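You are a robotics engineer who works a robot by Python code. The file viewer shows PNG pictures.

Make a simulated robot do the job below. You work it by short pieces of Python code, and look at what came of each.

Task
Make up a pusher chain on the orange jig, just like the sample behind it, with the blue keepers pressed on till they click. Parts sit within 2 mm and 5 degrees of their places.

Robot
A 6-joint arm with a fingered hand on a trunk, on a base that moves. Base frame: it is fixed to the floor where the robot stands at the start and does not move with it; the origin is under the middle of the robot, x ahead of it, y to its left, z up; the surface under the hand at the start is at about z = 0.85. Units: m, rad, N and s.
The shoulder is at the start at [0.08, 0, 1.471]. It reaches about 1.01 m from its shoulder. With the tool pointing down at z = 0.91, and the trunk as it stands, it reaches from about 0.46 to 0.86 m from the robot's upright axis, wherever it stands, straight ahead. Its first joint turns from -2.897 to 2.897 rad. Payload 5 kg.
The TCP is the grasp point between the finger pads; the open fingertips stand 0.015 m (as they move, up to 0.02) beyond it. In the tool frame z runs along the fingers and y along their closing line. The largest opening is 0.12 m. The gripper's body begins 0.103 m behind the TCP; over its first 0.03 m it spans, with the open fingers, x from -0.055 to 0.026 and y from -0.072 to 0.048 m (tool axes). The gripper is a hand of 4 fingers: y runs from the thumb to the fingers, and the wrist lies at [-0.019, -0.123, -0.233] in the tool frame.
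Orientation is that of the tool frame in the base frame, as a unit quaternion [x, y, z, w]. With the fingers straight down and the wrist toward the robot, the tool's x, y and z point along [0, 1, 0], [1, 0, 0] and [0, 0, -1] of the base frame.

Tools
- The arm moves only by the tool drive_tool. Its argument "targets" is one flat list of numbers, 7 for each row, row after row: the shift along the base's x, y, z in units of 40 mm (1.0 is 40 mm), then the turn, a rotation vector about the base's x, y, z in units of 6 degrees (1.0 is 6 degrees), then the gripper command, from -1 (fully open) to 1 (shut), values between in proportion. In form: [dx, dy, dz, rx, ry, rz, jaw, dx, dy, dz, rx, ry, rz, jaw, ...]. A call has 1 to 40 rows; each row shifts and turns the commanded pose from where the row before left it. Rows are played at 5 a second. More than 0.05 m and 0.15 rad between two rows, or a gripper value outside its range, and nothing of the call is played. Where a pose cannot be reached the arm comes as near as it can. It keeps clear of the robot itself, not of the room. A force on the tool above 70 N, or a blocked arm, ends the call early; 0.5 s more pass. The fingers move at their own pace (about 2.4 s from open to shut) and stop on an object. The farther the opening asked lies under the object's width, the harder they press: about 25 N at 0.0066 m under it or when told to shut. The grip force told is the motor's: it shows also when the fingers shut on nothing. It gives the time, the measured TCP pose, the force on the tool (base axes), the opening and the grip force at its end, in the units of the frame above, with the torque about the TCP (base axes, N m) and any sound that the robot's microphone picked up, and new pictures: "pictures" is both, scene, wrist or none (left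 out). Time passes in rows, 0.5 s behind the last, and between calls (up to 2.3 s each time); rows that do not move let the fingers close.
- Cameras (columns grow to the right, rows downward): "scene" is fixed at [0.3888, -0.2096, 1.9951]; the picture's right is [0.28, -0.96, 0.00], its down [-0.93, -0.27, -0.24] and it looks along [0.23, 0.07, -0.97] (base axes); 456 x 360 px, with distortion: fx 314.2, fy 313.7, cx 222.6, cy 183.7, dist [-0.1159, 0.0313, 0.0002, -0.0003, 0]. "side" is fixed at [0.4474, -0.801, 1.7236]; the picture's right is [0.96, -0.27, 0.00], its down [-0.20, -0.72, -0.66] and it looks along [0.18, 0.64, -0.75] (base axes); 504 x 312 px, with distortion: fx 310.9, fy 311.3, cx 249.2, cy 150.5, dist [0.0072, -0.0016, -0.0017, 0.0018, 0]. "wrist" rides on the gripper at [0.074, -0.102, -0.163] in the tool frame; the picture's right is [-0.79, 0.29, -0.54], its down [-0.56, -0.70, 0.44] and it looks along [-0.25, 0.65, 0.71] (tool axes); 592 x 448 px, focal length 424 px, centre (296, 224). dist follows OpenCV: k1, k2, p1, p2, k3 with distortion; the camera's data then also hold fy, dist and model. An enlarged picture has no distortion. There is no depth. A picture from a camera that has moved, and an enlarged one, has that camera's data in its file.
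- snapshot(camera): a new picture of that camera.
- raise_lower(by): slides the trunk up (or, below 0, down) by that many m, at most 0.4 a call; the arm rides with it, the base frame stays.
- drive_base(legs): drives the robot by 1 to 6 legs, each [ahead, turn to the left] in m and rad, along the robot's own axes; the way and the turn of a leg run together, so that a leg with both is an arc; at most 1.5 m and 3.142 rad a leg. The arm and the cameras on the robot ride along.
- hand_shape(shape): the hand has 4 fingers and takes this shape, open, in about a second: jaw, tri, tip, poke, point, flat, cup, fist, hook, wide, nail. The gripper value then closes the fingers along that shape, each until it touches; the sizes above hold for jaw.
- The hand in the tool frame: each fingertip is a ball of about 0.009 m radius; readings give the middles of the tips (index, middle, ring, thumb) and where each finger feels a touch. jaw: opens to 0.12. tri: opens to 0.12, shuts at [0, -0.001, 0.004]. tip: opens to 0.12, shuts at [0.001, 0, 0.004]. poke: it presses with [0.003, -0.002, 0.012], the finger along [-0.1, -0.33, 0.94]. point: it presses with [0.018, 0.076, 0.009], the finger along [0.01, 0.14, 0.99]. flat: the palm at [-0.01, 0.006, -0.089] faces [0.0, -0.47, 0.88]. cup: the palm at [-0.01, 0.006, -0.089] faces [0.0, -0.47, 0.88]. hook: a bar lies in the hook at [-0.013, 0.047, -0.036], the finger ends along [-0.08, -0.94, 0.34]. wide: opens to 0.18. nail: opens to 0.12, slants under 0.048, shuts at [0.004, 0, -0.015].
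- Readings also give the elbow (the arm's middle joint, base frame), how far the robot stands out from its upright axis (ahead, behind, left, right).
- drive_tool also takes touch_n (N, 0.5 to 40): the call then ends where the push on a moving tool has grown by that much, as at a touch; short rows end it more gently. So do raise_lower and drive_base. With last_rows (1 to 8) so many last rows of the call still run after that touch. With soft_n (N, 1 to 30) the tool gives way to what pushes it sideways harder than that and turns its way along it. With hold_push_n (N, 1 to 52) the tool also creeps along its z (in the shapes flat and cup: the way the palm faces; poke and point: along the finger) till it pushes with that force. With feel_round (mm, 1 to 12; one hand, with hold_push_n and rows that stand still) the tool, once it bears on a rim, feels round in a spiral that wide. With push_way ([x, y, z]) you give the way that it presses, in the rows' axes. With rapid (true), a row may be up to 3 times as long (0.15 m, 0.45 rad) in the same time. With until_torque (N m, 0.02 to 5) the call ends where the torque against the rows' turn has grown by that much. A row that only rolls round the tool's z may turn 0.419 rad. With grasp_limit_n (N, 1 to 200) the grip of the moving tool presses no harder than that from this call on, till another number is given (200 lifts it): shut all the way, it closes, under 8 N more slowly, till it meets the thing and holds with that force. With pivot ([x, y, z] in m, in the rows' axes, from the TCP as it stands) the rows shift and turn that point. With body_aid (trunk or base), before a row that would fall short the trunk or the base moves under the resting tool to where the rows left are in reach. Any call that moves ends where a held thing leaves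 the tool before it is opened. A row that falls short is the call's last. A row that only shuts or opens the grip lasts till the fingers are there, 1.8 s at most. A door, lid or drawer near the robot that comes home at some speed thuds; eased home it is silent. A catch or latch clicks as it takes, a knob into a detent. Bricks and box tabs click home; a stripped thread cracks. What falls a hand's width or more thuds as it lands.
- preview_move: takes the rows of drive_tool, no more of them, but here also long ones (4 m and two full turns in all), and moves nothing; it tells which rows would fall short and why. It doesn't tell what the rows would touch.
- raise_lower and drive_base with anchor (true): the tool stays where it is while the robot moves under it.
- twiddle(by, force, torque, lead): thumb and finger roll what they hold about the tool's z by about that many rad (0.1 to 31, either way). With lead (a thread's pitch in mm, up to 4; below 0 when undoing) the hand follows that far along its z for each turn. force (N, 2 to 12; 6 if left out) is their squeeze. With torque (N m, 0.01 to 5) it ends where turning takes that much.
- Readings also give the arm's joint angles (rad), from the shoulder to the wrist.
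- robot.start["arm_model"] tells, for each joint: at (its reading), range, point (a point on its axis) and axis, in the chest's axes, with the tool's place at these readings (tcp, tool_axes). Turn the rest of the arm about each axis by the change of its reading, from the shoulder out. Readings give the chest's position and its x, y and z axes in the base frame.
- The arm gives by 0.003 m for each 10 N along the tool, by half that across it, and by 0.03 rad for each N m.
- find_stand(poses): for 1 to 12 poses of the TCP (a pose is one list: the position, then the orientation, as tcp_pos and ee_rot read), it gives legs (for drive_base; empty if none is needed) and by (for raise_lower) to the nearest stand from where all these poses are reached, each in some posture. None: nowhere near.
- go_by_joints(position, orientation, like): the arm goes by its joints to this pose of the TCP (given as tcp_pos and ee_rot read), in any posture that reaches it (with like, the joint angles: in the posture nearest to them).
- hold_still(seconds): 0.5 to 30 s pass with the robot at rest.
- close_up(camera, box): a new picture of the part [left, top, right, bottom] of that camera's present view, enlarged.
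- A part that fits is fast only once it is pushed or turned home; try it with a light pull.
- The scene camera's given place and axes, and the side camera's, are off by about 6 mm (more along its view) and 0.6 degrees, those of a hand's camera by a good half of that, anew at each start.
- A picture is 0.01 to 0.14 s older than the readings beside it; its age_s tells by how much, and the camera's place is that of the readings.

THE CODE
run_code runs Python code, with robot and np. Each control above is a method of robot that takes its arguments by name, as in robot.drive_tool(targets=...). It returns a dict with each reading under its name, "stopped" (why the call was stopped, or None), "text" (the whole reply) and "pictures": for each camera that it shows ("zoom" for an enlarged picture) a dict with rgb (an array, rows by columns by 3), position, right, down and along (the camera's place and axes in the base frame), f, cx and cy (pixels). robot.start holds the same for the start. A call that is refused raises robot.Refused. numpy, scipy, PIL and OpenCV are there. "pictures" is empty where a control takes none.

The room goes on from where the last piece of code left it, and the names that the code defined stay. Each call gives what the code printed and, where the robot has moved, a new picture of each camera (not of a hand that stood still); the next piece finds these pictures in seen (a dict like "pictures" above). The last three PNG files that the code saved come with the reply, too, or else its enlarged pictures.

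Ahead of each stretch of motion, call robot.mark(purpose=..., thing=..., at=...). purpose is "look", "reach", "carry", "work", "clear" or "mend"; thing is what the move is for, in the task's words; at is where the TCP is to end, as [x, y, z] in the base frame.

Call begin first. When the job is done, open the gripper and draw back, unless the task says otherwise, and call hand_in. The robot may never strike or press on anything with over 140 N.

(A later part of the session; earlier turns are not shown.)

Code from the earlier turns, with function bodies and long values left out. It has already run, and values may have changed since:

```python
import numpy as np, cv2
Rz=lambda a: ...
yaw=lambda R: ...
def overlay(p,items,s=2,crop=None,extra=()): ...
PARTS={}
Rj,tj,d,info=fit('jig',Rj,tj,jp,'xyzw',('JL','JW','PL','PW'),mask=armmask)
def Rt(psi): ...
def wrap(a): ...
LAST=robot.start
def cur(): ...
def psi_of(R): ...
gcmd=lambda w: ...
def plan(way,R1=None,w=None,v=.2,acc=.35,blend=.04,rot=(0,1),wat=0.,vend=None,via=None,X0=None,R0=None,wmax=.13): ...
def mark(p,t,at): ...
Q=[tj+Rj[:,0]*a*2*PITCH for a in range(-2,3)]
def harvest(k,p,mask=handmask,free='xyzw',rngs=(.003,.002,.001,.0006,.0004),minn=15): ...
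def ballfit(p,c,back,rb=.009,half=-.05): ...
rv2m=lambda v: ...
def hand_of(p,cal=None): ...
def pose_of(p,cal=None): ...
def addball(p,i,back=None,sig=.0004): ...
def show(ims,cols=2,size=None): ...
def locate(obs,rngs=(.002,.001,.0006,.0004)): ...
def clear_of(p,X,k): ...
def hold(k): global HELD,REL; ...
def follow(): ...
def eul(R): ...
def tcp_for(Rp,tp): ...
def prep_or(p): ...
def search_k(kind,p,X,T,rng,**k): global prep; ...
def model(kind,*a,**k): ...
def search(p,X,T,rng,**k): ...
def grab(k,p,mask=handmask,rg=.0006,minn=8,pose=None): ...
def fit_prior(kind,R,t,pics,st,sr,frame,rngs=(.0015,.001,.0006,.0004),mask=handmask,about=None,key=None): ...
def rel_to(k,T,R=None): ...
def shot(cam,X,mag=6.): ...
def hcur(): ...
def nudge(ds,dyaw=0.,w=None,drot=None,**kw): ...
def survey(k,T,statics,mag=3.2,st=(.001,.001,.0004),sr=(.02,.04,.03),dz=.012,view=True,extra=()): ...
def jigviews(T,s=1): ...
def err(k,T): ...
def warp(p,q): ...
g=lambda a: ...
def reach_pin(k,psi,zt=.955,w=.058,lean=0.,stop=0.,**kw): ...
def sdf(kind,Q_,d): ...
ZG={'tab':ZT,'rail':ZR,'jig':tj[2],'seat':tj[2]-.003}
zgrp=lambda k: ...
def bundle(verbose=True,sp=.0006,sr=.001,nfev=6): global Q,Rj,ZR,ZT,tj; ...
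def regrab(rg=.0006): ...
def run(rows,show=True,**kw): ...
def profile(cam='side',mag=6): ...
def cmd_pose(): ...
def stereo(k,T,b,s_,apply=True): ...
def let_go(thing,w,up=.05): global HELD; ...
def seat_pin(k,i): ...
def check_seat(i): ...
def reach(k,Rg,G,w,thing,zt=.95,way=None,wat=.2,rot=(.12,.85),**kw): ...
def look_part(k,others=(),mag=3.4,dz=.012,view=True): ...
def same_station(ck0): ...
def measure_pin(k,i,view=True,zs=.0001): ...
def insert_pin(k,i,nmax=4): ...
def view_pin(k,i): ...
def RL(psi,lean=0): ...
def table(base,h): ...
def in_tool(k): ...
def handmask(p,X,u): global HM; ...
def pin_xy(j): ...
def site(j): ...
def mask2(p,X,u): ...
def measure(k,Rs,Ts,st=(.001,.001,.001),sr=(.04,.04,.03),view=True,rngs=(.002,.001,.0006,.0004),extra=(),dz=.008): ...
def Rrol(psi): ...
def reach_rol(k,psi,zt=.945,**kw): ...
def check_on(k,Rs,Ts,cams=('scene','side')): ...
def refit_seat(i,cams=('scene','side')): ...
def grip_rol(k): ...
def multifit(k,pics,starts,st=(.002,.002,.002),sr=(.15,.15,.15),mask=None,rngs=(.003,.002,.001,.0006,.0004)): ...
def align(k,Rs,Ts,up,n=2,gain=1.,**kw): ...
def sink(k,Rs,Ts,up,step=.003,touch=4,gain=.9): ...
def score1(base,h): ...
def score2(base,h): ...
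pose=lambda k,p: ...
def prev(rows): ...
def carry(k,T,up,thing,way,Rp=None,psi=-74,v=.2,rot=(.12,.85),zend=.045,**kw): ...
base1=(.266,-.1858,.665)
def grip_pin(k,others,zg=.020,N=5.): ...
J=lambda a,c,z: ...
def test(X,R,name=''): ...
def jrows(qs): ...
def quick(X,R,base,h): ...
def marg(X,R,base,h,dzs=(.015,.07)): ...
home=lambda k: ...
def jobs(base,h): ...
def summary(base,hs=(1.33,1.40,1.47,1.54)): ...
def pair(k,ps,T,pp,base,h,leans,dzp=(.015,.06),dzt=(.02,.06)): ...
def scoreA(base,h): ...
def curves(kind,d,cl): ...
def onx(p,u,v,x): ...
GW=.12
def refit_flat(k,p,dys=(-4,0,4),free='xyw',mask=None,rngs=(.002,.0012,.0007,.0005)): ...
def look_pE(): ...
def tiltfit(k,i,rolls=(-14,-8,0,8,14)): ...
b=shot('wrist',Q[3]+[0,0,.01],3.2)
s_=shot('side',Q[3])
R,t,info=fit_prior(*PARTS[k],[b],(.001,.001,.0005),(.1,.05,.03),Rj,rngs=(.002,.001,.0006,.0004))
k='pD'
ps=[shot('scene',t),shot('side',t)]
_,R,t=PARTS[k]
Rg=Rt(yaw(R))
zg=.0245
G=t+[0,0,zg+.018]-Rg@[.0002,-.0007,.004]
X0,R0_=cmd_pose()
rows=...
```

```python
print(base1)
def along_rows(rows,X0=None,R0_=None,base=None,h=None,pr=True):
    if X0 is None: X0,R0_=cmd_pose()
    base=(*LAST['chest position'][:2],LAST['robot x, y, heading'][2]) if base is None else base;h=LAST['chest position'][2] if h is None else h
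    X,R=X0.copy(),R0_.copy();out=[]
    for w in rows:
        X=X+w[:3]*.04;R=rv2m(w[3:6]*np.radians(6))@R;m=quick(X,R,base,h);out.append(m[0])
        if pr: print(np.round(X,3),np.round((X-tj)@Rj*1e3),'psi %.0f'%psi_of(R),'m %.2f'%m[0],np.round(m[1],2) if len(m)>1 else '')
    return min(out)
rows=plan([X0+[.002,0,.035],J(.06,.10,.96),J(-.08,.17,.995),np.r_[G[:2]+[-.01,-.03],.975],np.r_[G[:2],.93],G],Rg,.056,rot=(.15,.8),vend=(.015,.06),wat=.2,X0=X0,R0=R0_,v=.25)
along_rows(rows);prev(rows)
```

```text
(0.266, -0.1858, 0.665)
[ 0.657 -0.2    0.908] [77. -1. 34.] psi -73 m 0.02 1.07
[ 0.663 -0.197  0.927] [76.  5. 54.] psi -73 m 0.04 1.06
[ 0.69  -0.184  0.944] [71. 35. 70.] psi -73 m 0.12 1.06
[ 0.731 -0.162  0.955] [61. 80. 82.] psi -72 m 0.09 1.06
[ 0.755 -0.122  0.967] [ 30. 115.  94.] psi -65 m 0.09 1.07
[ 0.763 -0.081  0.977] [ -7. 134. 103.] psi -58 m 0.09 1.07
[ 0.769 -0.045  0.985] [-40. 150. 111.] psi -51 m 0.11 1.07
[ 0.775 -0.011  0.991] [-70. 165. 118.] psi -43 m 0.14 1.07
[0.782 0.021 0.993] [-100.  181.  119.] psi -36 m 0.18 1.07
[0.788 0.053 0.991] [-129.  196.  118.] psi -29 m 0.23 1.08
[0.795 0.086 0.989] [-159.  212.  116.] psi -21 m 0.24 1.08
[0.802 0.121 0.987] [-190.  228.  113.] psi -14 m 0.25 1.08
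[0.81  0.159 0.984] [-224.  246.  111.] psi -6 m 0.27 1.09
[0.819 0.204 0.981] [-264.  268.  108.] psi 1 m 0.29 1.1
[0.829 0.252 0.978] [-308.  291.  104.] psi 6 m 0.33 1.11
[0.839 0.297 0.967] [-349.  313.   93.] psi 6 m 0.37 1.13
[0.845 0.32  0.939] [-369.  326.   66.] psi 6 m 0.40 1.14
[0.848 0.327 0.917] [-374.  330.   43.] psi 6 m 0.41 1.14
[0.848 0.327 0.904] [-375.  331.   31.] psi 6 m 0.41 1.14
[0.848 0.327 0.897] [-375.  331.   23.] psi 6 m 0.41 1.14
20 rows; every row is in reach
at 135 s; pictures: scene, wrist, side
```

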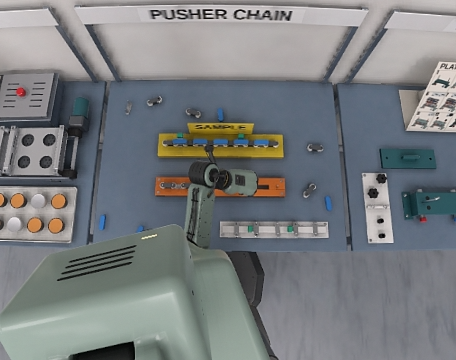

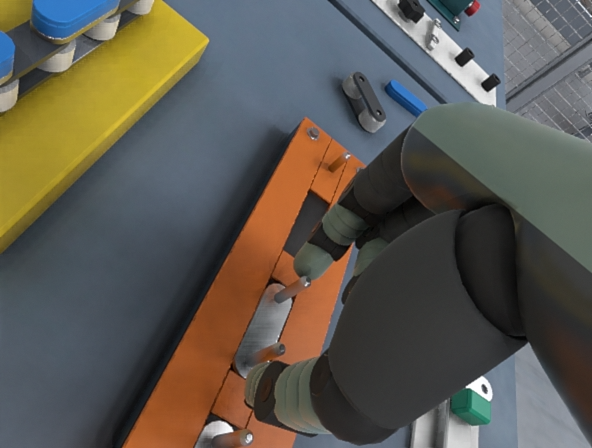

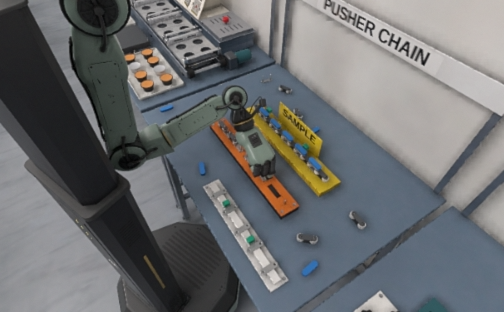

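```python
rows_out=rows
for h in (1.47,1.42,1.52):
  for ac in (.078,.15):
    print('h',h,'across',ac)
    for al in (-.25,-.18,-.12,-.06,0,.06,.12,.152):
        print('%5.2f'%al,' '.join('%5.2f'%quick(J(al,ac,.915 if ac<.1 else .955),Rt(p),base1,h)[0] for p in (6,-10,-25,-40,-55,-74)))
```

```text
h 1.47 across 0.078
-0.25  0.09  0.15  0.21  0.06 -0.08 -0.23
-0.18 -0.00  0.05  0.12  0.14 -0.02 -0.18
-0.12 -0.04 -0.01  0.05  0.12  0.06 -0.12
-0.06 -0.04 -0.03  0.01  0.07  0.15 -0.04
 0.00  0.01 -0.01  0.01  0.05  0.12  0.06
 0.06  0.07  0.04  0.04  0.07  0.12  0.16
 0.12  0.13  0.10  0.09  0.11  0.14  0.21
 0.15  0.15  0.13  0.12  0.13  0.16  0.21
h 1.47 across 0.15
-0.25  0.21  0.22  0.20  0.06 -0.07 -0.21
-0.18  0.20  0.21  0.22  0.12 -0.02 -0.18
-0.12  0.17  0.20  0.21  0.18  0.04 -0.13
-0.06  0.16  0.17  0.21  0.21  0.11 -0.06
 0.00  0.17  0.18  0.20  0.21  0.19  0.01
 0.06  0.20  0.20  0.21  0.21  0.22  0.09
 0.12  0.21  0.21  0.21  0.21  0.22  0.17
 0.15  0.22  0.21  0.21  0.22  0.23  0.21
h 1.42 across 0.078
-0.25  0.08  0.08  0.08 -0.05 -0.19 -0.34
-0.18  0.04  0.09  0.08  0.02 -0.13 -0.29
-0.12 -0.00  0.03  0.09  0.08 -0.05 -0.23
-0.06  0.00  0.01  0.05  0.12  0.04 -0.15
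 0.00  0.04  0.03  0.05  0.09  0.08 -0.06
 0.06  0.10  0.07  0.08  0.11  0.08  0.04
 0.12  0.08  0.13  0.12  0.08  0.08  0.09
 0.15  0.08  0.08  0.08  0.08  0.08  0.09
h 1.42 across 0.15
-0.25  0.09  0.10  0.09 -0.04 -0.17 -0.31
-0.18  0.08  0.09  0.10  0.01 -0.12 -0.28
-0.12  0.08  0.08  0.09  0.07 -0.07 -0.23
-0.06  0.08  0.08  0.09  0.10 -0.00 -0.17
 0.00  0.08  0.08  0.09  0.09  0.07 -0.09
 0.06  0.09  0.09  0.09  0.09  0.10 -0.02
 0.12  0.10  0.09  0.09  0.10  0.11  0.06
 0.15  0.11  0.10  0.10  0.10  0.11  0.10
h 1.52 across 0.078
-0.25  0.07  0.13  0.20  0.17  0.03 -0.11
-0.18 -0.02  0.03  0.10  0.17  0.10 -0.07
-0.12 -0.06 -0.03  0.03  0.10  0.18 -0.00
-0.06 -0.06 -0.05 -0.01  0.05  0.13  0.08
 0.00 -0.01 -0.03 -0.01  0.03  0.10  0.17
 0.06  0.06  0.03  0.02  0.05  0.10  0.19
 0.12  0.12  0.09  0.08  0.09  0.13  0.20
 0.15  0.14  0.12  0.11  0.12  0.14  0.21
h 1.52 across 0.15
-0.25  0.23  0.28  0.32  0.17  0.04 -0.10
-0.18  0.16  0.21  0.27  0.23  0.09 -0.07
-0.12  0.13  0.16  0.21  0.28  0.15 -0.02
-0.06  0.12  0.14  0.18  0.24  0.22  0.04
 0.00  0.14  0.14  0.17  0.22  0.28  0.12
 0.06  0.18  0.17  0.18  0.22  0.27  0.20
 0.12  0.21  0.20  0.21  0.23  0.28  0.28
 0.15  0.23  0.22  0.22  0.25  0.29  0.33
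at 135 s; pictures: none, as the robot has not moved
```

```python
k='pD';mark('reach','pin link',G-[0,0,.018]);run(rows_out)
def look_pin(k,others):
    p=shot('wrist',PARTS[k][2]+[0,0,.012],3.4)
    ps=[(shot('wrist',PARTS[j][2]+[0,0,.012],m),j) for j,m in others]+[(p,k)]
    print(locate(ps,(.004,.002,.001,.0006,.0004)));refit_flat(k,[p]);print(in_tool(k),LAST['fingertips']);return p
p=look_pin(k,[])
show([overlay(p,[PARTS[k]],1.8)]+check_seat(3),3)
```

```text
t=139.6 [0.8487 0.328  0.8967] psi 5.84 tilt [0.15 0.17] F [0.2, 0.2, -0.2] M [-0.03, 0.02, -0.01] w 0.0543 gf 0.1 stop: None ["joints allow a turn about the tool's z of: [0.698, -1.745]"]
(array([-0.78,  0.2 , -1.27, -0.27,  0.51, -0.17]), 95, 0.88)
scores [34, 67, 67, 67, 67] moved [ 0.01 -0.01  0.  ] 0.05
(array([-0.0006, -0.0008,  0.0458]), np.float64(0.14348419143737345)) [[0.0003, 0.038, 0.0051], [-0.0119, -0.0048, -0.0561], [-0.0323, -0.0082, -0.0662], [-0.0005, -0.037, 0.0043]]
sE 0.97 off mm (along, across, up) [-0.17  0.09 -3.01] yaw -1.06 roll/pitch [0.03 0.03]
  flat: off mm (along, across, up) [-0.17  0.09 -3.07] yaw -1.03 roll/pitch [0. 0.]
at 140 s; pictures: scene, wrist, side, v066.png
```

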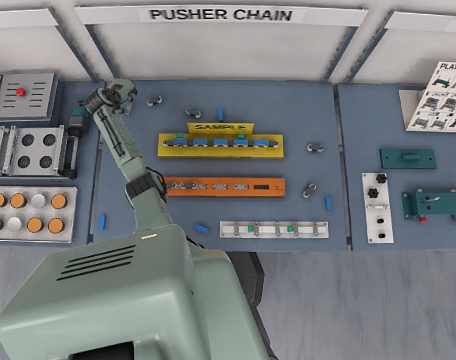

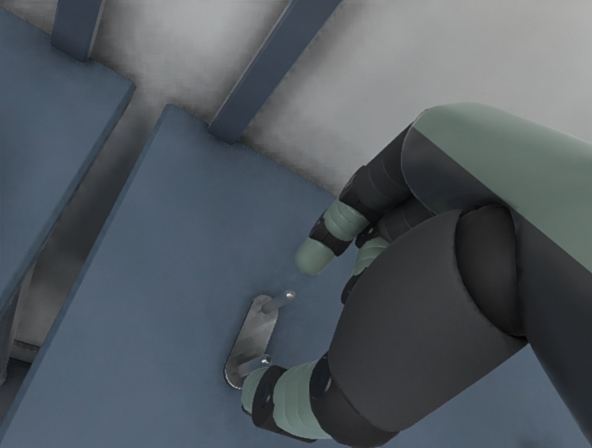

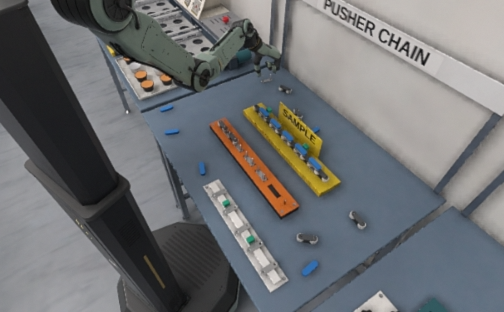

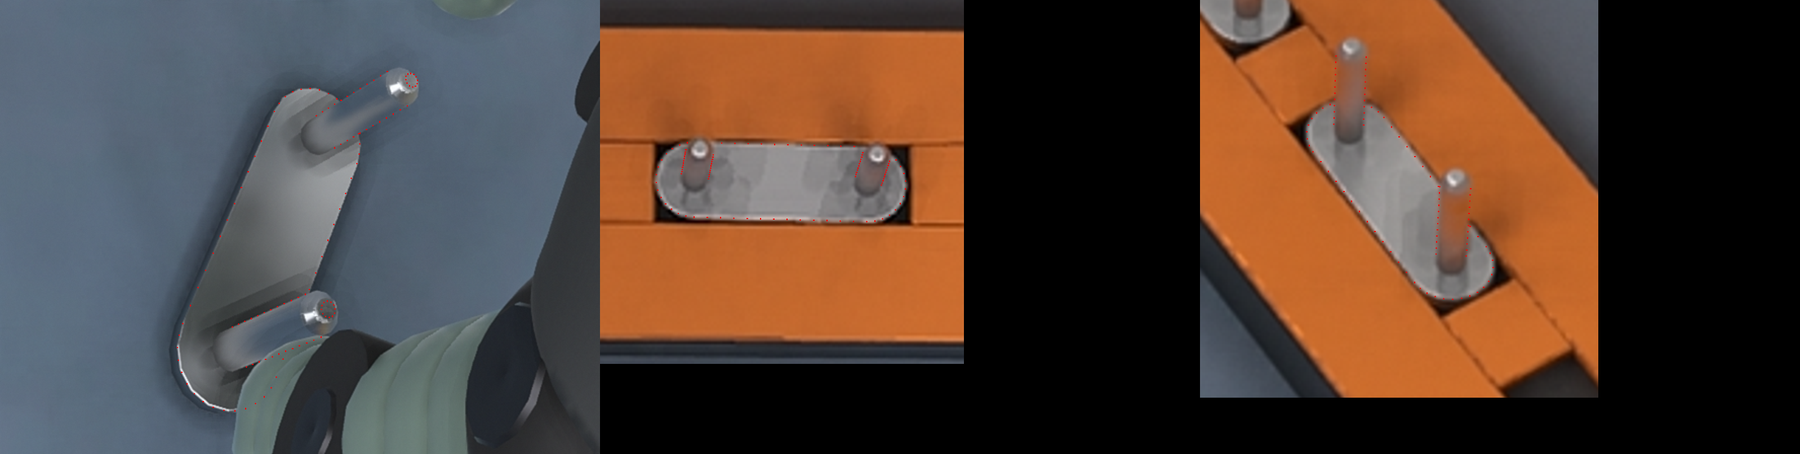

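```python
k='pD'
l,dy=in_tool(k);X,Rh=hcur();e=Rh@(l-[.0000,-.0007,.0283]);print(e*1e3)
nudge([e*[1,1,.35],e*[0,0,.35],e*[0,0,.2],e*[0,0,.1]],0,w=.050)
p=look_pin(k,[]);l,dy=in_tool(k)
def close_pin(k,N=6.):
    ck=LAST['clock'];run([[0,0,0,0,0,0,1]],grasp_limit_n=N);same_station(ck);print(LAST['fingertips'])
    p=shot('wrist',PARTS[k][2]+[0,0,.012],3.4)
    R,t,info=fit_prior(*PARTS[k],[p],(.001,.001,.0001),(.01,.01,.03),np.eye(3));PARTS[k][1:]=R,t;hold(k);print(info,in_tool(k));return p
if abs(l[0])<.0007 and abs(dy)<1 and l[2]<.0296: p=close_pin(k)
X,Rh=hcur();f=np.array(LAST['fingertips'])
show([overlay(p,[PARTS[k]],2.,extra=[X+Rh@f[0],X+Rh@f[3]])],1)
```

```text
[ -0.1394  -0.6118 -17.5231]
t=140.7 [0.8484 0.3268 0.8782] psi 5.75 tilt [0.32 0.18] F [0.5, -0.8, 0.4] M [0.04, 0.01, -0.04] w 0.0494 gf 0.1 stop: None ["joints allow a turn about the tool's z of: [0.698, -1.571]"]
(array([-0.64,  0.13, -0.85, -0.37,  0.12,  0.23]), 100, 0.87)
scores [26, 55, 74, 73, 73] moved [ 0.01 -0.01  0.  ] -0.02
(array([ 0.0006, -0.0006,  0.0274]), np.float64(0.0973912552607743)) [[0.0004, 0.0344, 0.0035], [-0.0119, -0.0045, -0.0555], [-0.0323, -0.0082, -0.0662], [0.0001, -0.0348, 0.0038]]
t=142.0 [0.8482 0.3269 0.8782] psi 5.75 tilt [0.32 0.18] F [0.5, 0.9, 0.5] M [0.02, 0.0, 0.02] w 0.0394 gf 5.8 stop: None ['mean force: [-0.19, -0.08, -0.05]', 'touch: [[0.0001, 0.0224, 0.0053], -, -, [0.0009, -0.0209, 0.0031]]', "joints allow a turn about the tool's z of: [0.698, -1.571]"]
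[[-0.0003, 0.029, 0.0056], [-0.0112, -0.0049, -0.0618], [-0.0333, -0.0082, -0.0709], [-0.0002, -0.0289, 0.003]]
{'dt': array([ 0.42, -0.11,  0.  ]), 'dr': array([0.29, 0.22, 0.17]), 'n': [79], 'inl': 0.8} (array([ 0.0005, -0.0002,  0.0274]), np.float64(0.2636630416152954))
at 142 s; pictures: scene, wrist, side, v067.png
```

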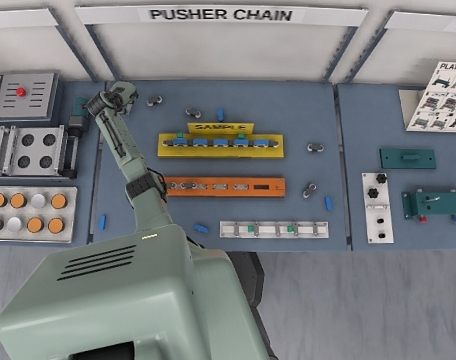

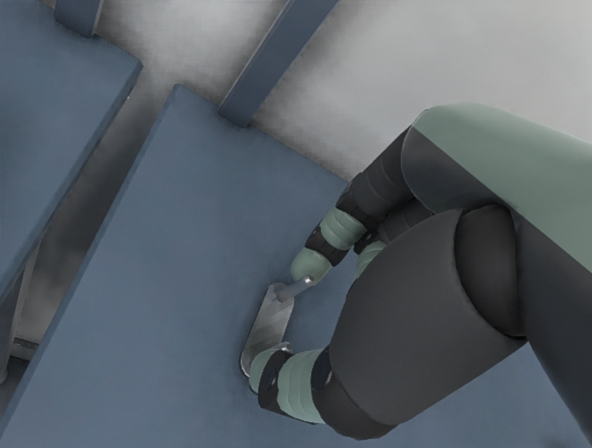

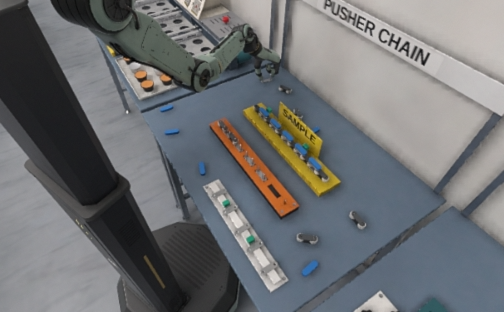

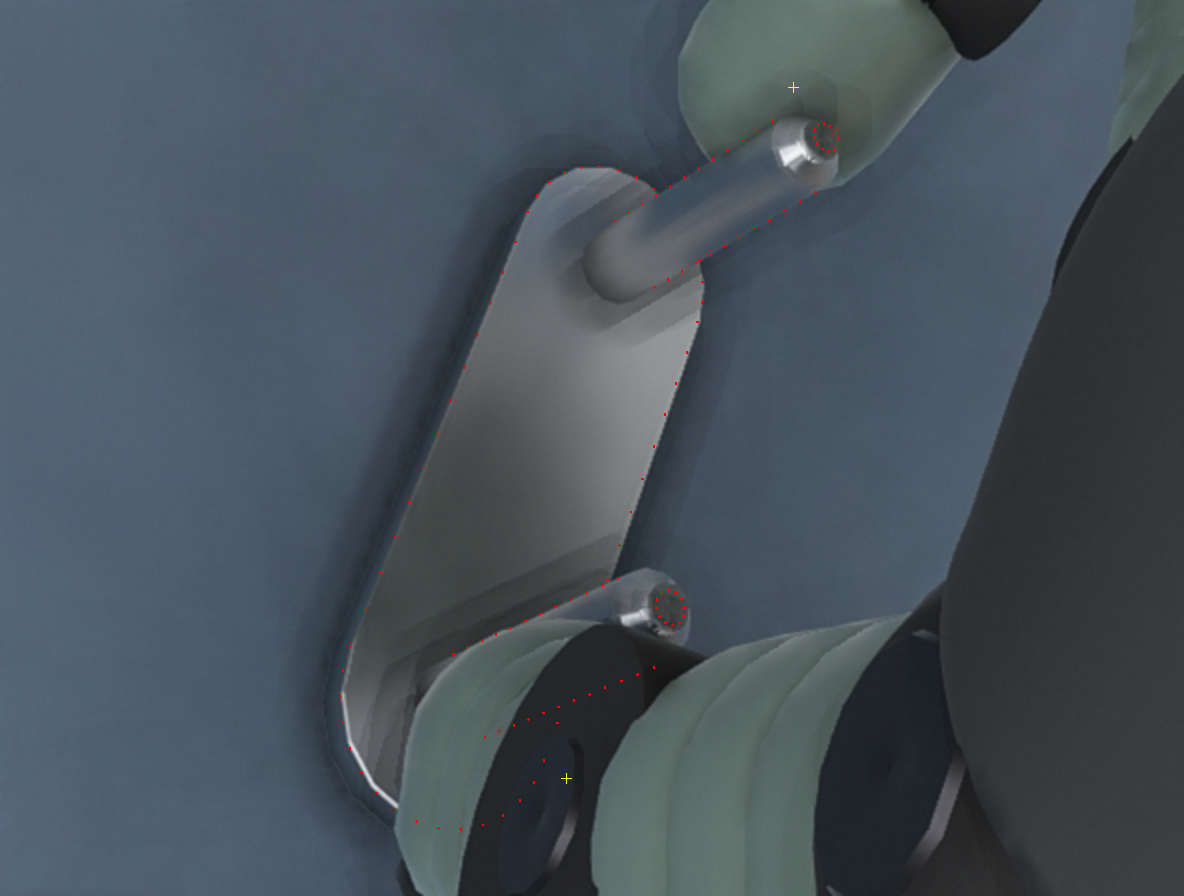

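```python
k='pD';X0,R0_=cmd_pose();T=Q[4];up=.0035
Xh,Rh=min([tcp_for(r,T+[0,0,up]) for r in (Rj,Rj@Rz(np.pi))],key=lambda a:abs(wrap(psi_of(a[1])+74)))
z=X0[2]+.033
rows=plan([X0+[-.004,-.002,.031],J(-.285,.080,z),J(.152,.080,z),Xh+[0,0,.006],Xh],Rh,rot=(.1,.92),vend=(.012,.04),X0=X0,R0=R0_,v=.2,acc=.22,blend=.05)
m=along_rows(rows);prev(rows)
if m>.03:
    mark('carry','pin link',Xh-[0,0,up+.003]);r=run(rows)
    if not r['stopped']: measure_pin(k,4,zs=.0004);print(in_tool(k))
```

```text
[0.847 0.327 0.884] [-374.  330.   10.] psi 6 m 0.41 1.14
[0.844 0.325 0.897] [-373.  326.   23.] psi 6 m 0.40 1.14
[0.829 0.314 0.907] [-367.  308.   34.] psi 6 m 0.37 1.13
[0.804 0.296 0.91 ] [-357.  280.   37.] psi 6 m 0.33 1.11
[0.773 0.273 0.911] [-344.  244.   37.] psi 4 m 0.29 1.1
[0.742 0.25  0.911] [-331.  207.   38.] psi -0 m 0.26 1.08
[0.71  0.227 0.911] [-317.  170.   38.] psi -4 m 0.24 1.07
[0.678 0.203 0.912] [-304.  133.   38.] psi -9 m 0.22 1.07
[0.651 0.176 0.912] [-285.   99.   38.] psi -14 m 0.21 1.06
[0.644 0.138 0.912] [-251.   81.   39.] psi -20 m 0.20 1.06
[0.654 0.099 0.912] [-211.   80.   39.] psi -26 m 0.17 1.06
[0.665 0.062 0.912] [-172.   80.   39.] psi -32 m 0.15 1.06
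[0.676 0.024 0.912] [-132.   80.   39.] psi -39 m 0.13 1.06
[ 0.687 -0.014  0.912] [-93.  80.  39.] psi -45 m 0.12 1.06
[ 0.698 -0.052  0.912] [-54.  80.  39.] psi -50 m 0.12 1.06
[ 0.709 -0.089  0.912] [-14.  80.  39.] psi -56 m 0.13 1.06
[ 0.721 -0.127  0.912] [25. 80. 39.] psi -61 m 0.15 1.06
[ 0.732 -0.165  0.912] [64. 80. 39.] psi -66 m 0.17 1.06
[ 0.743 -0.203  0.912] [104.  80.  39.] psi -70 m 0.19 1.06
[ 0.743 -0.24   0.912] [139.  70.  38.] psi -73 m 0.20 1.06
[ 0.722 -0.259  0.911] [152.  44.  38.] psi -74 m 0.16 1.06
[ 0.701 -0.265  0.911] [152.  22.  37.] psi -74 m 0.12 1.06
[ 0.689 -0.269  0.91 ] [152.  10.  36.] psi -74 m 0.10 1.06
[ 0.682 -0.271  0.908] [152.   2.  35.] psi -74 m 0.08 1.06
[ 0.679 -0.272  0.905] [152.  -0.  31.] psi -74 m 0.08 1.06
25 rows; every row is in reach
t=147.4 [ 0.6781 -0.2726  0.9056] psi -73.56 tilt [-0.34 -0.05] F [0.1, -0.1, -0.7] M [-0.01, 0.0, 0.03] w 0.0386 gf 6.2 stop: None ['touch: [[0.0008, 0.0242, 0.0041], -, -, [0.0013, -0.021, 0.0037]]', "joints allow a turn about the tool's z of: [0.524, -2.443]"]
hand (array([ 0.41,  0.85, -0.01, -0.31, -0.08,  0.03]), 208, 0.97) part {'dt': array([0.55, 0.2 , 0.51]), 'dr': array([0.71, 0.  , 0.26]), 'n': [90], 'inl': 0.8}
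pD off mm (along, across, up) [-0.6   0.32  3.88] yaw -0.02 roll/pitch [0.01 0.44]
stereo {'dt': array([-0.16,  0.27,  0.7 ]), 'dr': array([-0.23, -0.24, -0.07]), 'n': [88, 13], 'inl': 0.88} off mm (along, across, up) [-0.21  0.03  3.17] yaw 0.04 roll/pitch [-0.24  0.21]
(array([0.0007, 0.0001, 0.0286]), np.float64(0.07123481135245413))
at 147 s; pictures: scene, wrist, side, v068.png
```

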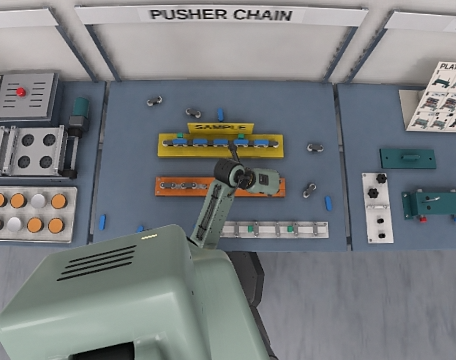

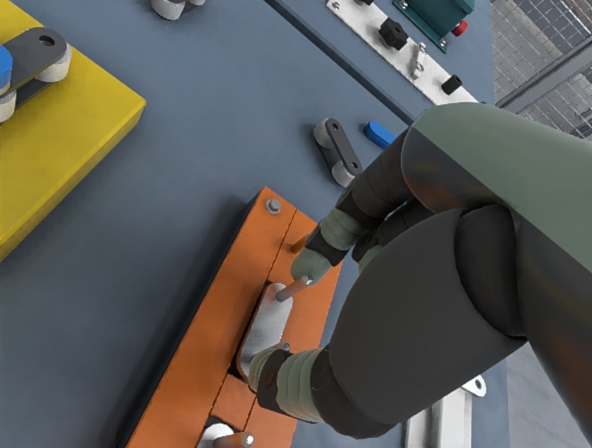

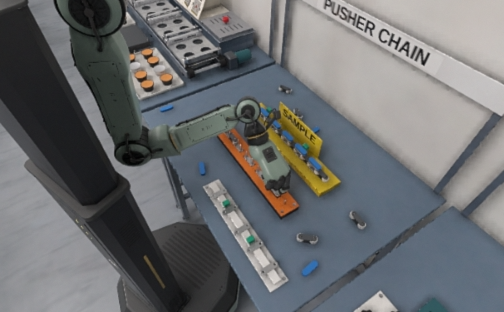

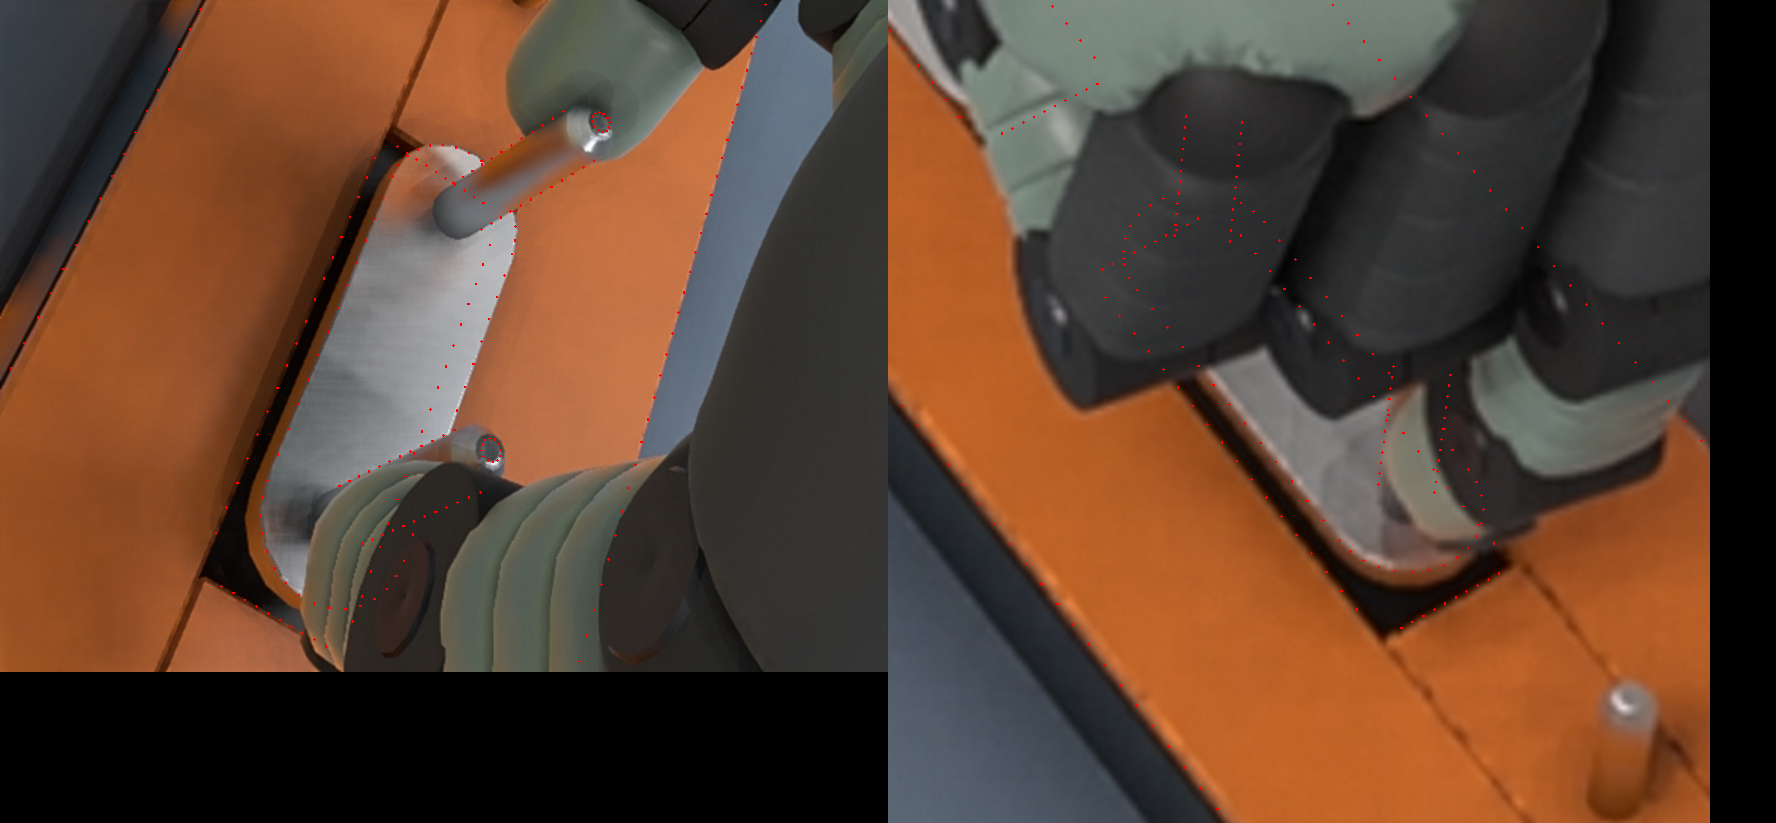

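```python
k='pD'
nudge([Rj@[.0004,-.0001,-.0016],[0,0,-.0016],[0,0,-.0014]])
def relook(i):
    follow();print(locate([(shot('wrist',X_,m_),kk) for kk,X_,m_ in jigviews(Q[i])],(.003,.0015,.0008,.0005)));follow()
relook(4);tiltfit(k,4,(-8,-4,0,4,8))
```

```text
t=148.4 [ 0.6778 -0.2746  0.9017] psi -73.56 tilt [-0.34 -0.05] F [0.4, 0.9, 2.9] M [-0.01, 0.01, -0.01] w 0.038 gf 6.1 stop: None ['touch: [[0.0006, 0.0235, 0.0048], -, -, [-0.0004, -0.0206, 0.0034]]', "joints allow a turn about the tool's z of: [0.524, -2.443]"]
(array([ 0.73,  1.63,  0.19, -0.04, -0.34,  0.63]), 129, 0.96)
[81, 81, 81, 81, 70]
off mm (along, across, up) [ 1.45 -2.01 -0.91] yaw 2.01 roll/pitch [-2.1  -0.74] (array([-0.0007,  0.0006,  0.029 ]), np.float64(2.066172282086754))
edge A [ 1.16  6.48 -1.22]
edge B [  1.74 -10.5   -0.6 ]
at 148 s; pictures: scene, wrist, side, v069.png
```

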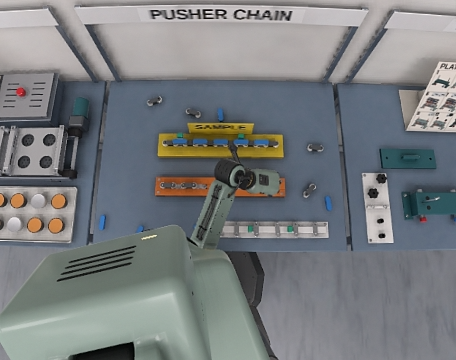

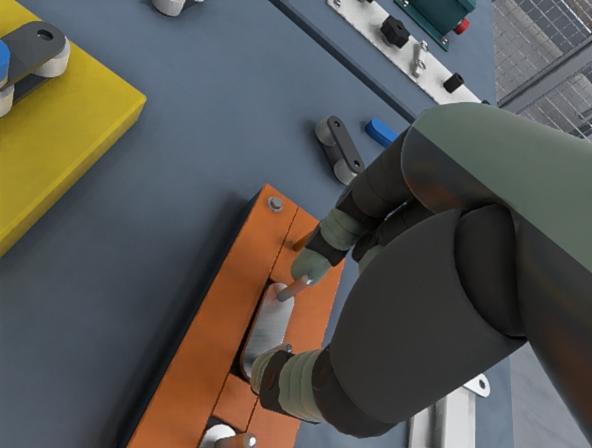

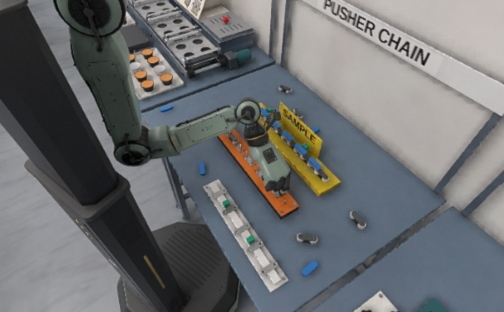

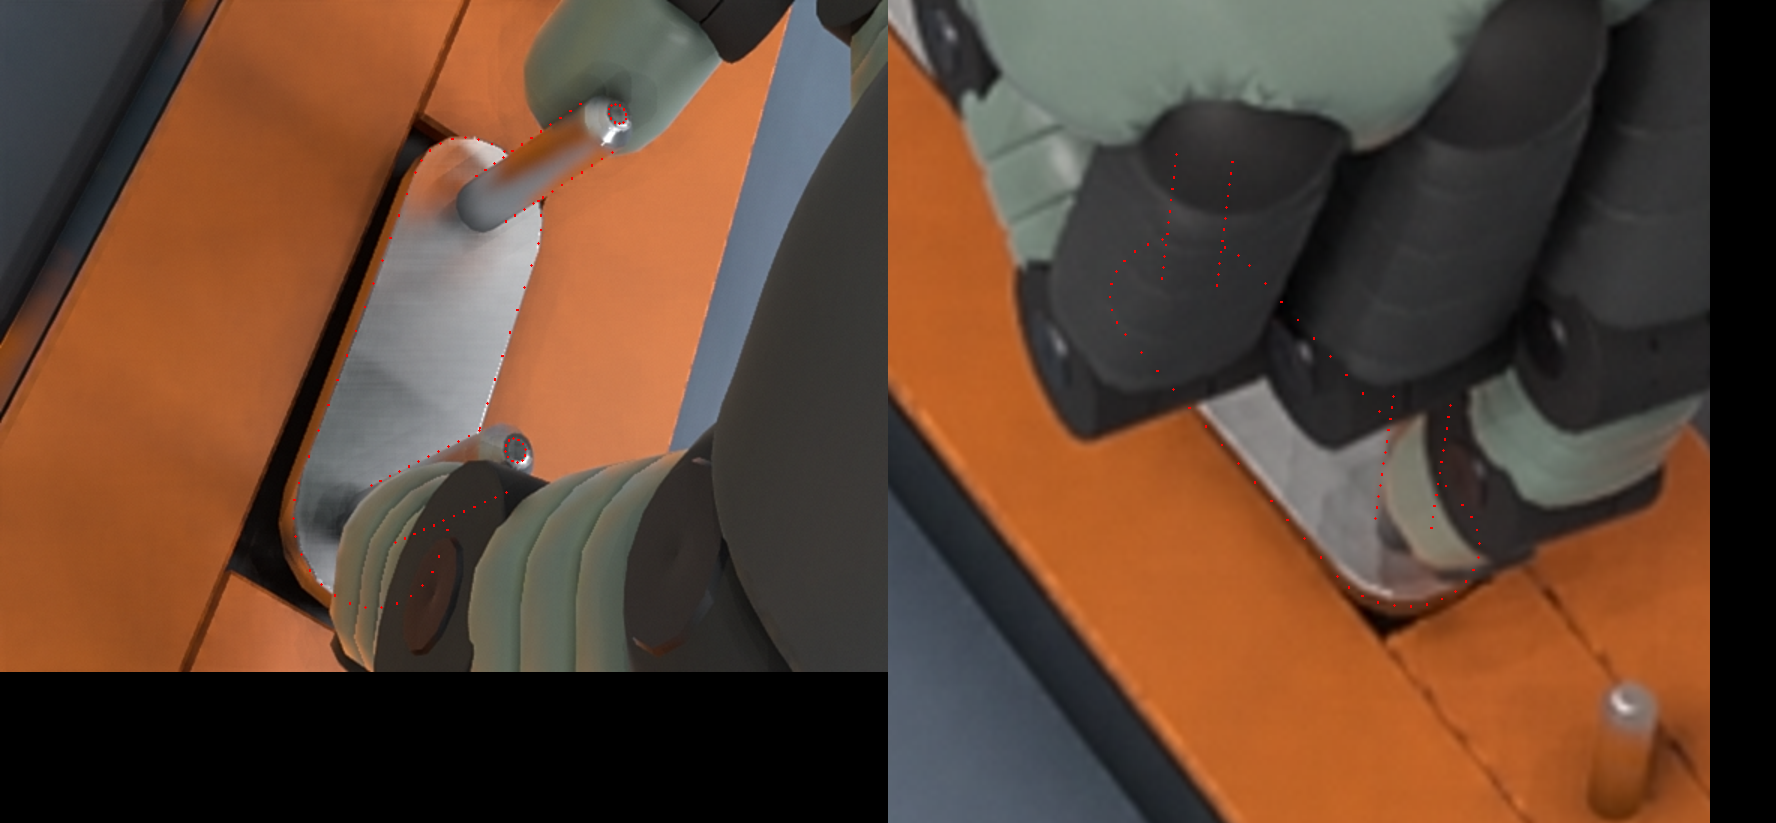

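```python
k='pD'
nudge([Rj@[-.0005,.0007,.0009],Rj@[-.0005,.0007,0]],-1.8)
relook(4);tiltfit(k,4,(-6,-3,0,3))
```

```text
t=149.1 [ 0.6788 -0.273   0.9017] psi -75.75 tilt [-0.34 -0.04] F [0.2, 0.1, 0.1] M [0.03, 0.01, 0.02] w 0.0378 gf 6.5 stop: None ['touch: [[0.0009, 0.0229, 0.0045], -, -, [-0.0011, -0.0212, 0.0042]]', "joints allow a turn about the tool's z of: [0.524, -2.443]"]
(array([ 0.38,  1.59, -0.15,  0.26,  0.02,  1.62]), 125, 0.97)
[69, 68, 68, 68]
off mm (along, across, up) [ 0.53 -2.39 -1.35] yaw 0.77 roll/pitch [-4.71 -0.88] (array([-0.002 ,  0.0006,  0.0293]), np.float64(2.8551362431891647))
edge A [ 0.43  6.08 -2.04]
edge B [  0.64 -10.86  -0.65]
at 149 s; pictures: scene, wrist, side, v070.png
```

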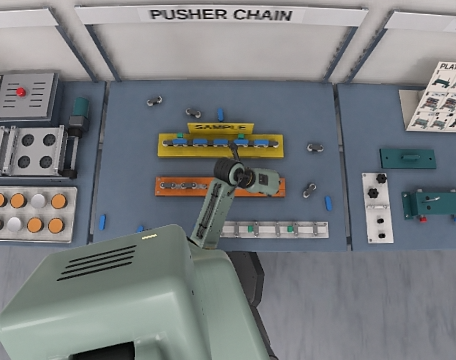

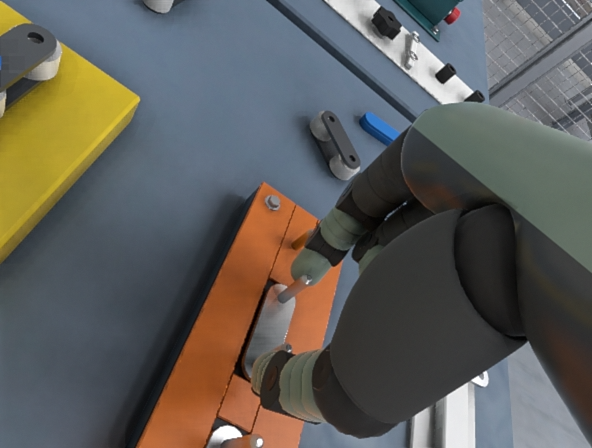

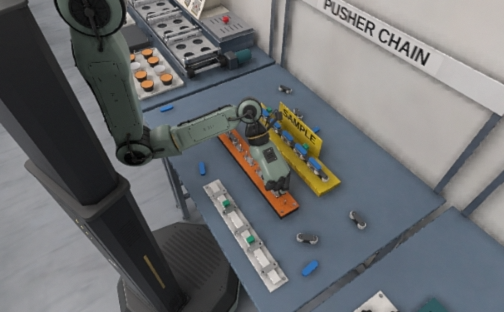

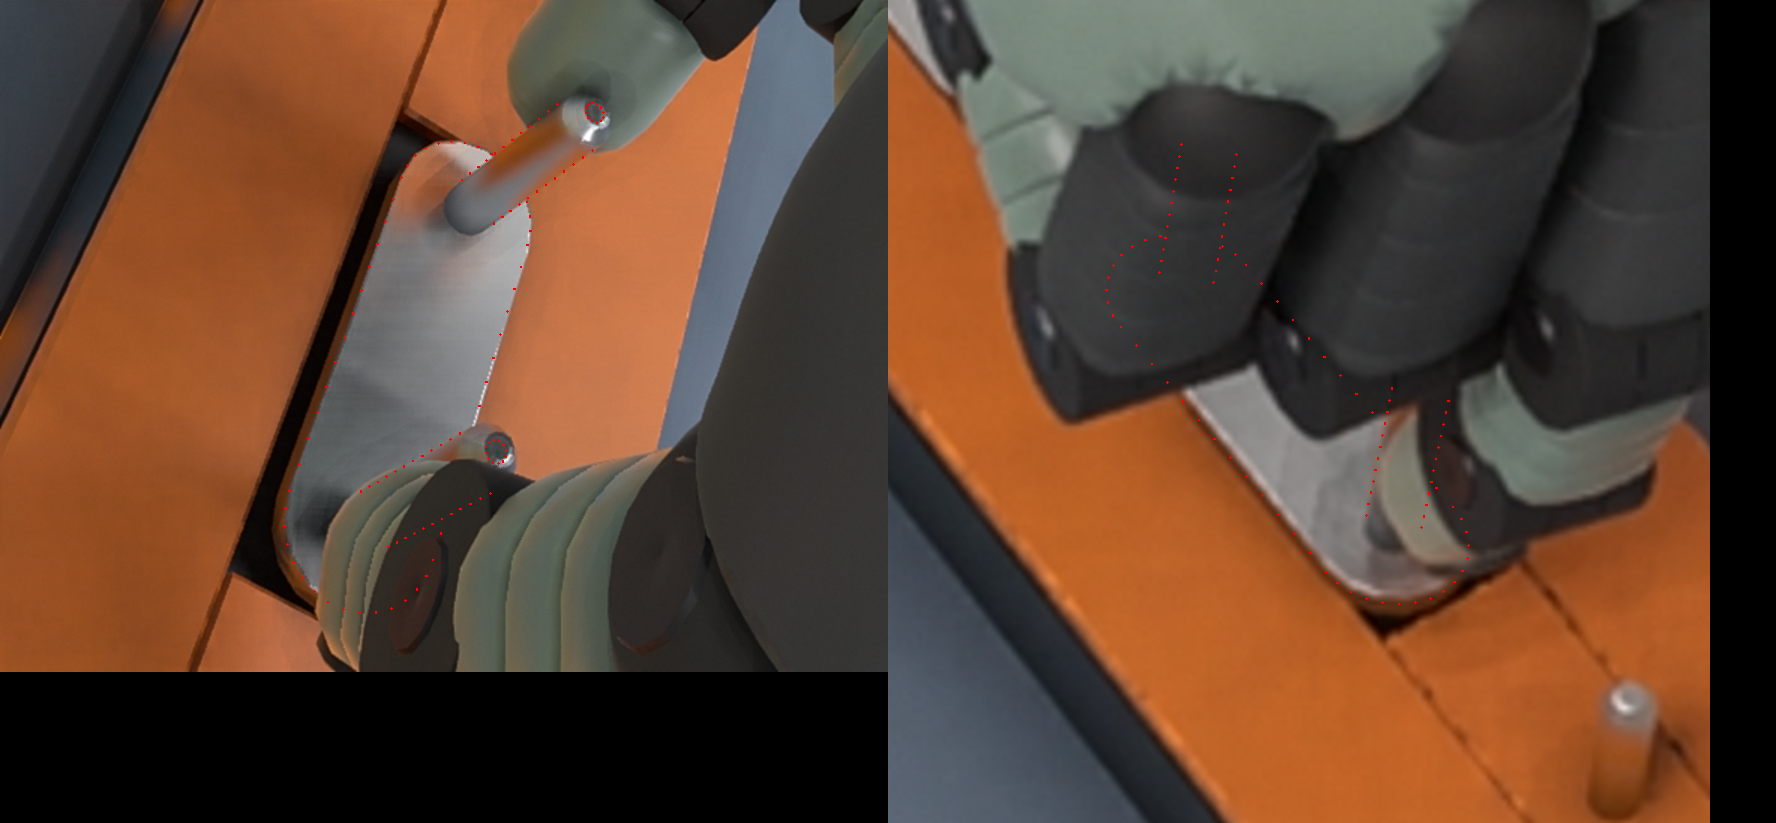

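```python
k='pD'
nudge([Rj@[0,.0011,.0007],Rj@[0,.0011,0]],-.6)
relook(4);tiltfit(k,4,(-6,-3,0,3))
```

```text
t=149.7 [ 0.6818 -0.2724  0.9026] psi -76.22 tilt [-0.33 -0.15] F [0.4, 0.4, -0.8] M [0.01, 0.03, 0.0] w 0.0386 gf 6.0 stop: None ['touch: [[0.0005, 0.0228, 0.0049], -, -, [0.0, -0.0211, 0.0034]]', "joints allow a turn about the tool's z of: [0.524, -2.443]"]
(array([ 0.4 ,  1.56, -0.21,  0.03, -0.16,  0.66]), 97, 0.9)
[79, 80, 80, 80]
off mm (along, across, up) [ 0.91  2.49 -0.39] yaw -1.42 roll/pitch [-1.32 -0.38] (array([-0.0001,  0.0007,  0.0294]), np.float64(1.1984118750718125))
edge A [ 1.12 10.98 -0.59]
edge B [ 0.7  -6.01 -0.2 ]
at 150 s; pictures: scene, wrist, side, v071.png
```

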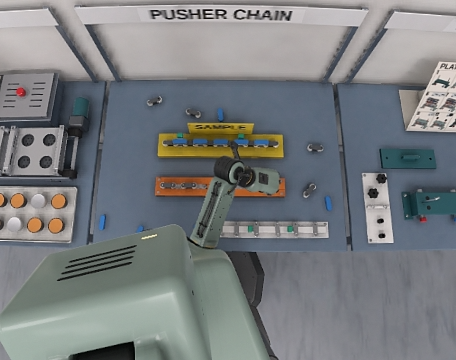

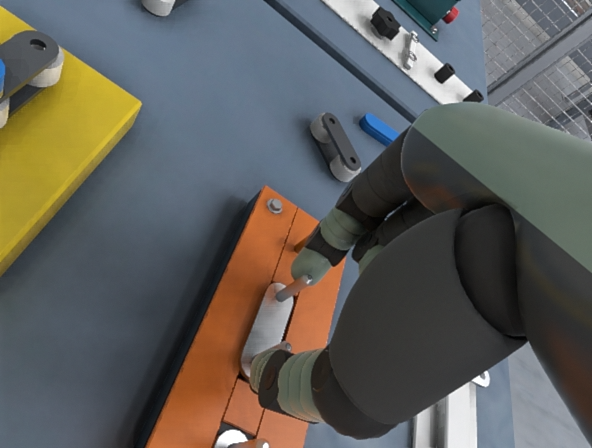

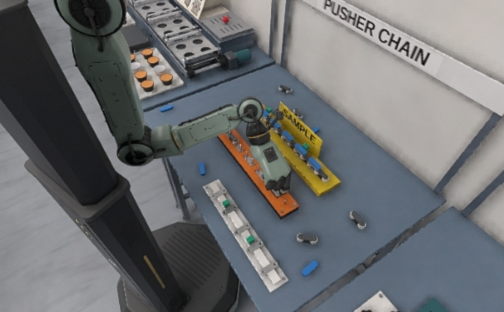

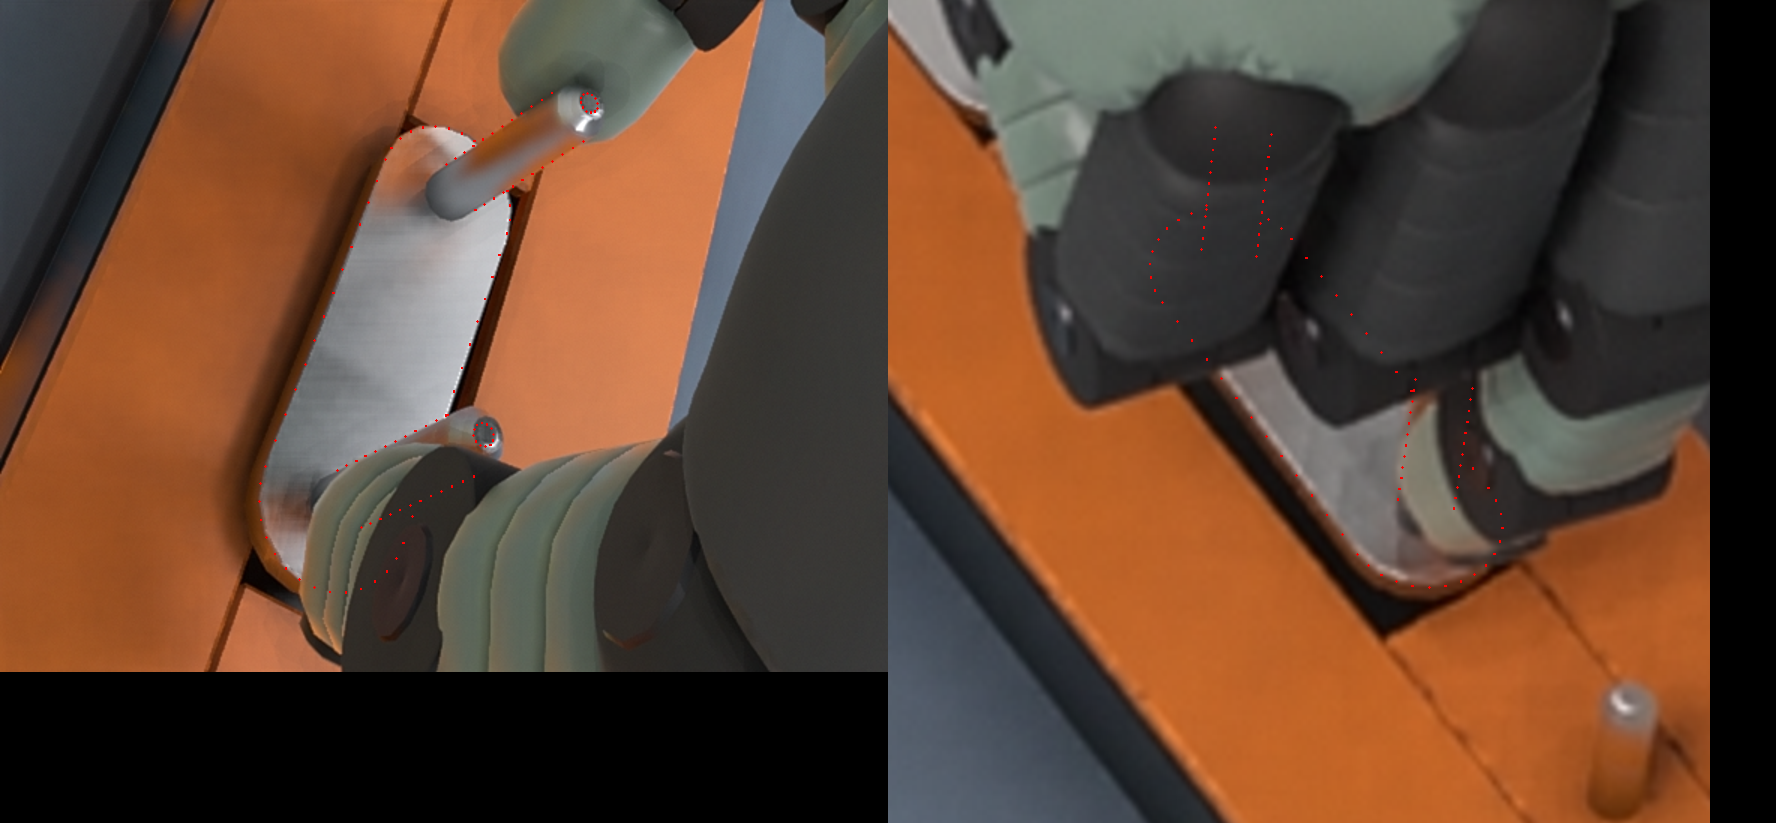

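```python
k='pD'
nudge([Rj@[-.0003,-.0011,0],Rj@[-.0003,-.0011,0]],1.2)
relook(4);measure_pin(k,4,zs=.0003)
```

```text
t=150.5 [ 0.6795 -0.2713  0.9019] psi -75.18 tilt [-0.24  0.08] F [0.0, 0.6, 0.0] M [-0.02, 0.03, 0.03] w 0.0388 gf 5.8 stop: None ['touch: [[0.0009, 0.0227, 0.0054], -, -, [0.0005, -0.0216, 0.0035]]', "joints allow a turn about the tool's z of: [0.524, -2.443]"]
(array([ 0.36,  0.68,  0.16,  0.02, -0.01,  1.14]), 100, 0.96)
hand (array([ 0.35,  0.76,  0.2 , -0.11, -0.16,  1.14]), 133, 0.96) part {'dt': array([-0.12,  0.03, -0.07]), 'dr': array([-0.05,  2.21, -0.07]), 'n': [98], 'inl': 0.89}
pD off mm (along, across, up) [-0.1   0.89 -1.15] yaw -0.33 roll/pitch [ 0.72 -0.42]
stereo {'dt': array([ 0.36, -0.5 , -0.89]), 'dr': array([0.11, 0.03, 0.11]), 'n': [95, 15], 'inl': 0.85} off mm (along, across, up) [-0.64  1.28 -0.26] yaw -0.44 roll/pitch [ 0.75 -0.31]
at 150 s; pictures: scene, wrist, side, v072.png
```

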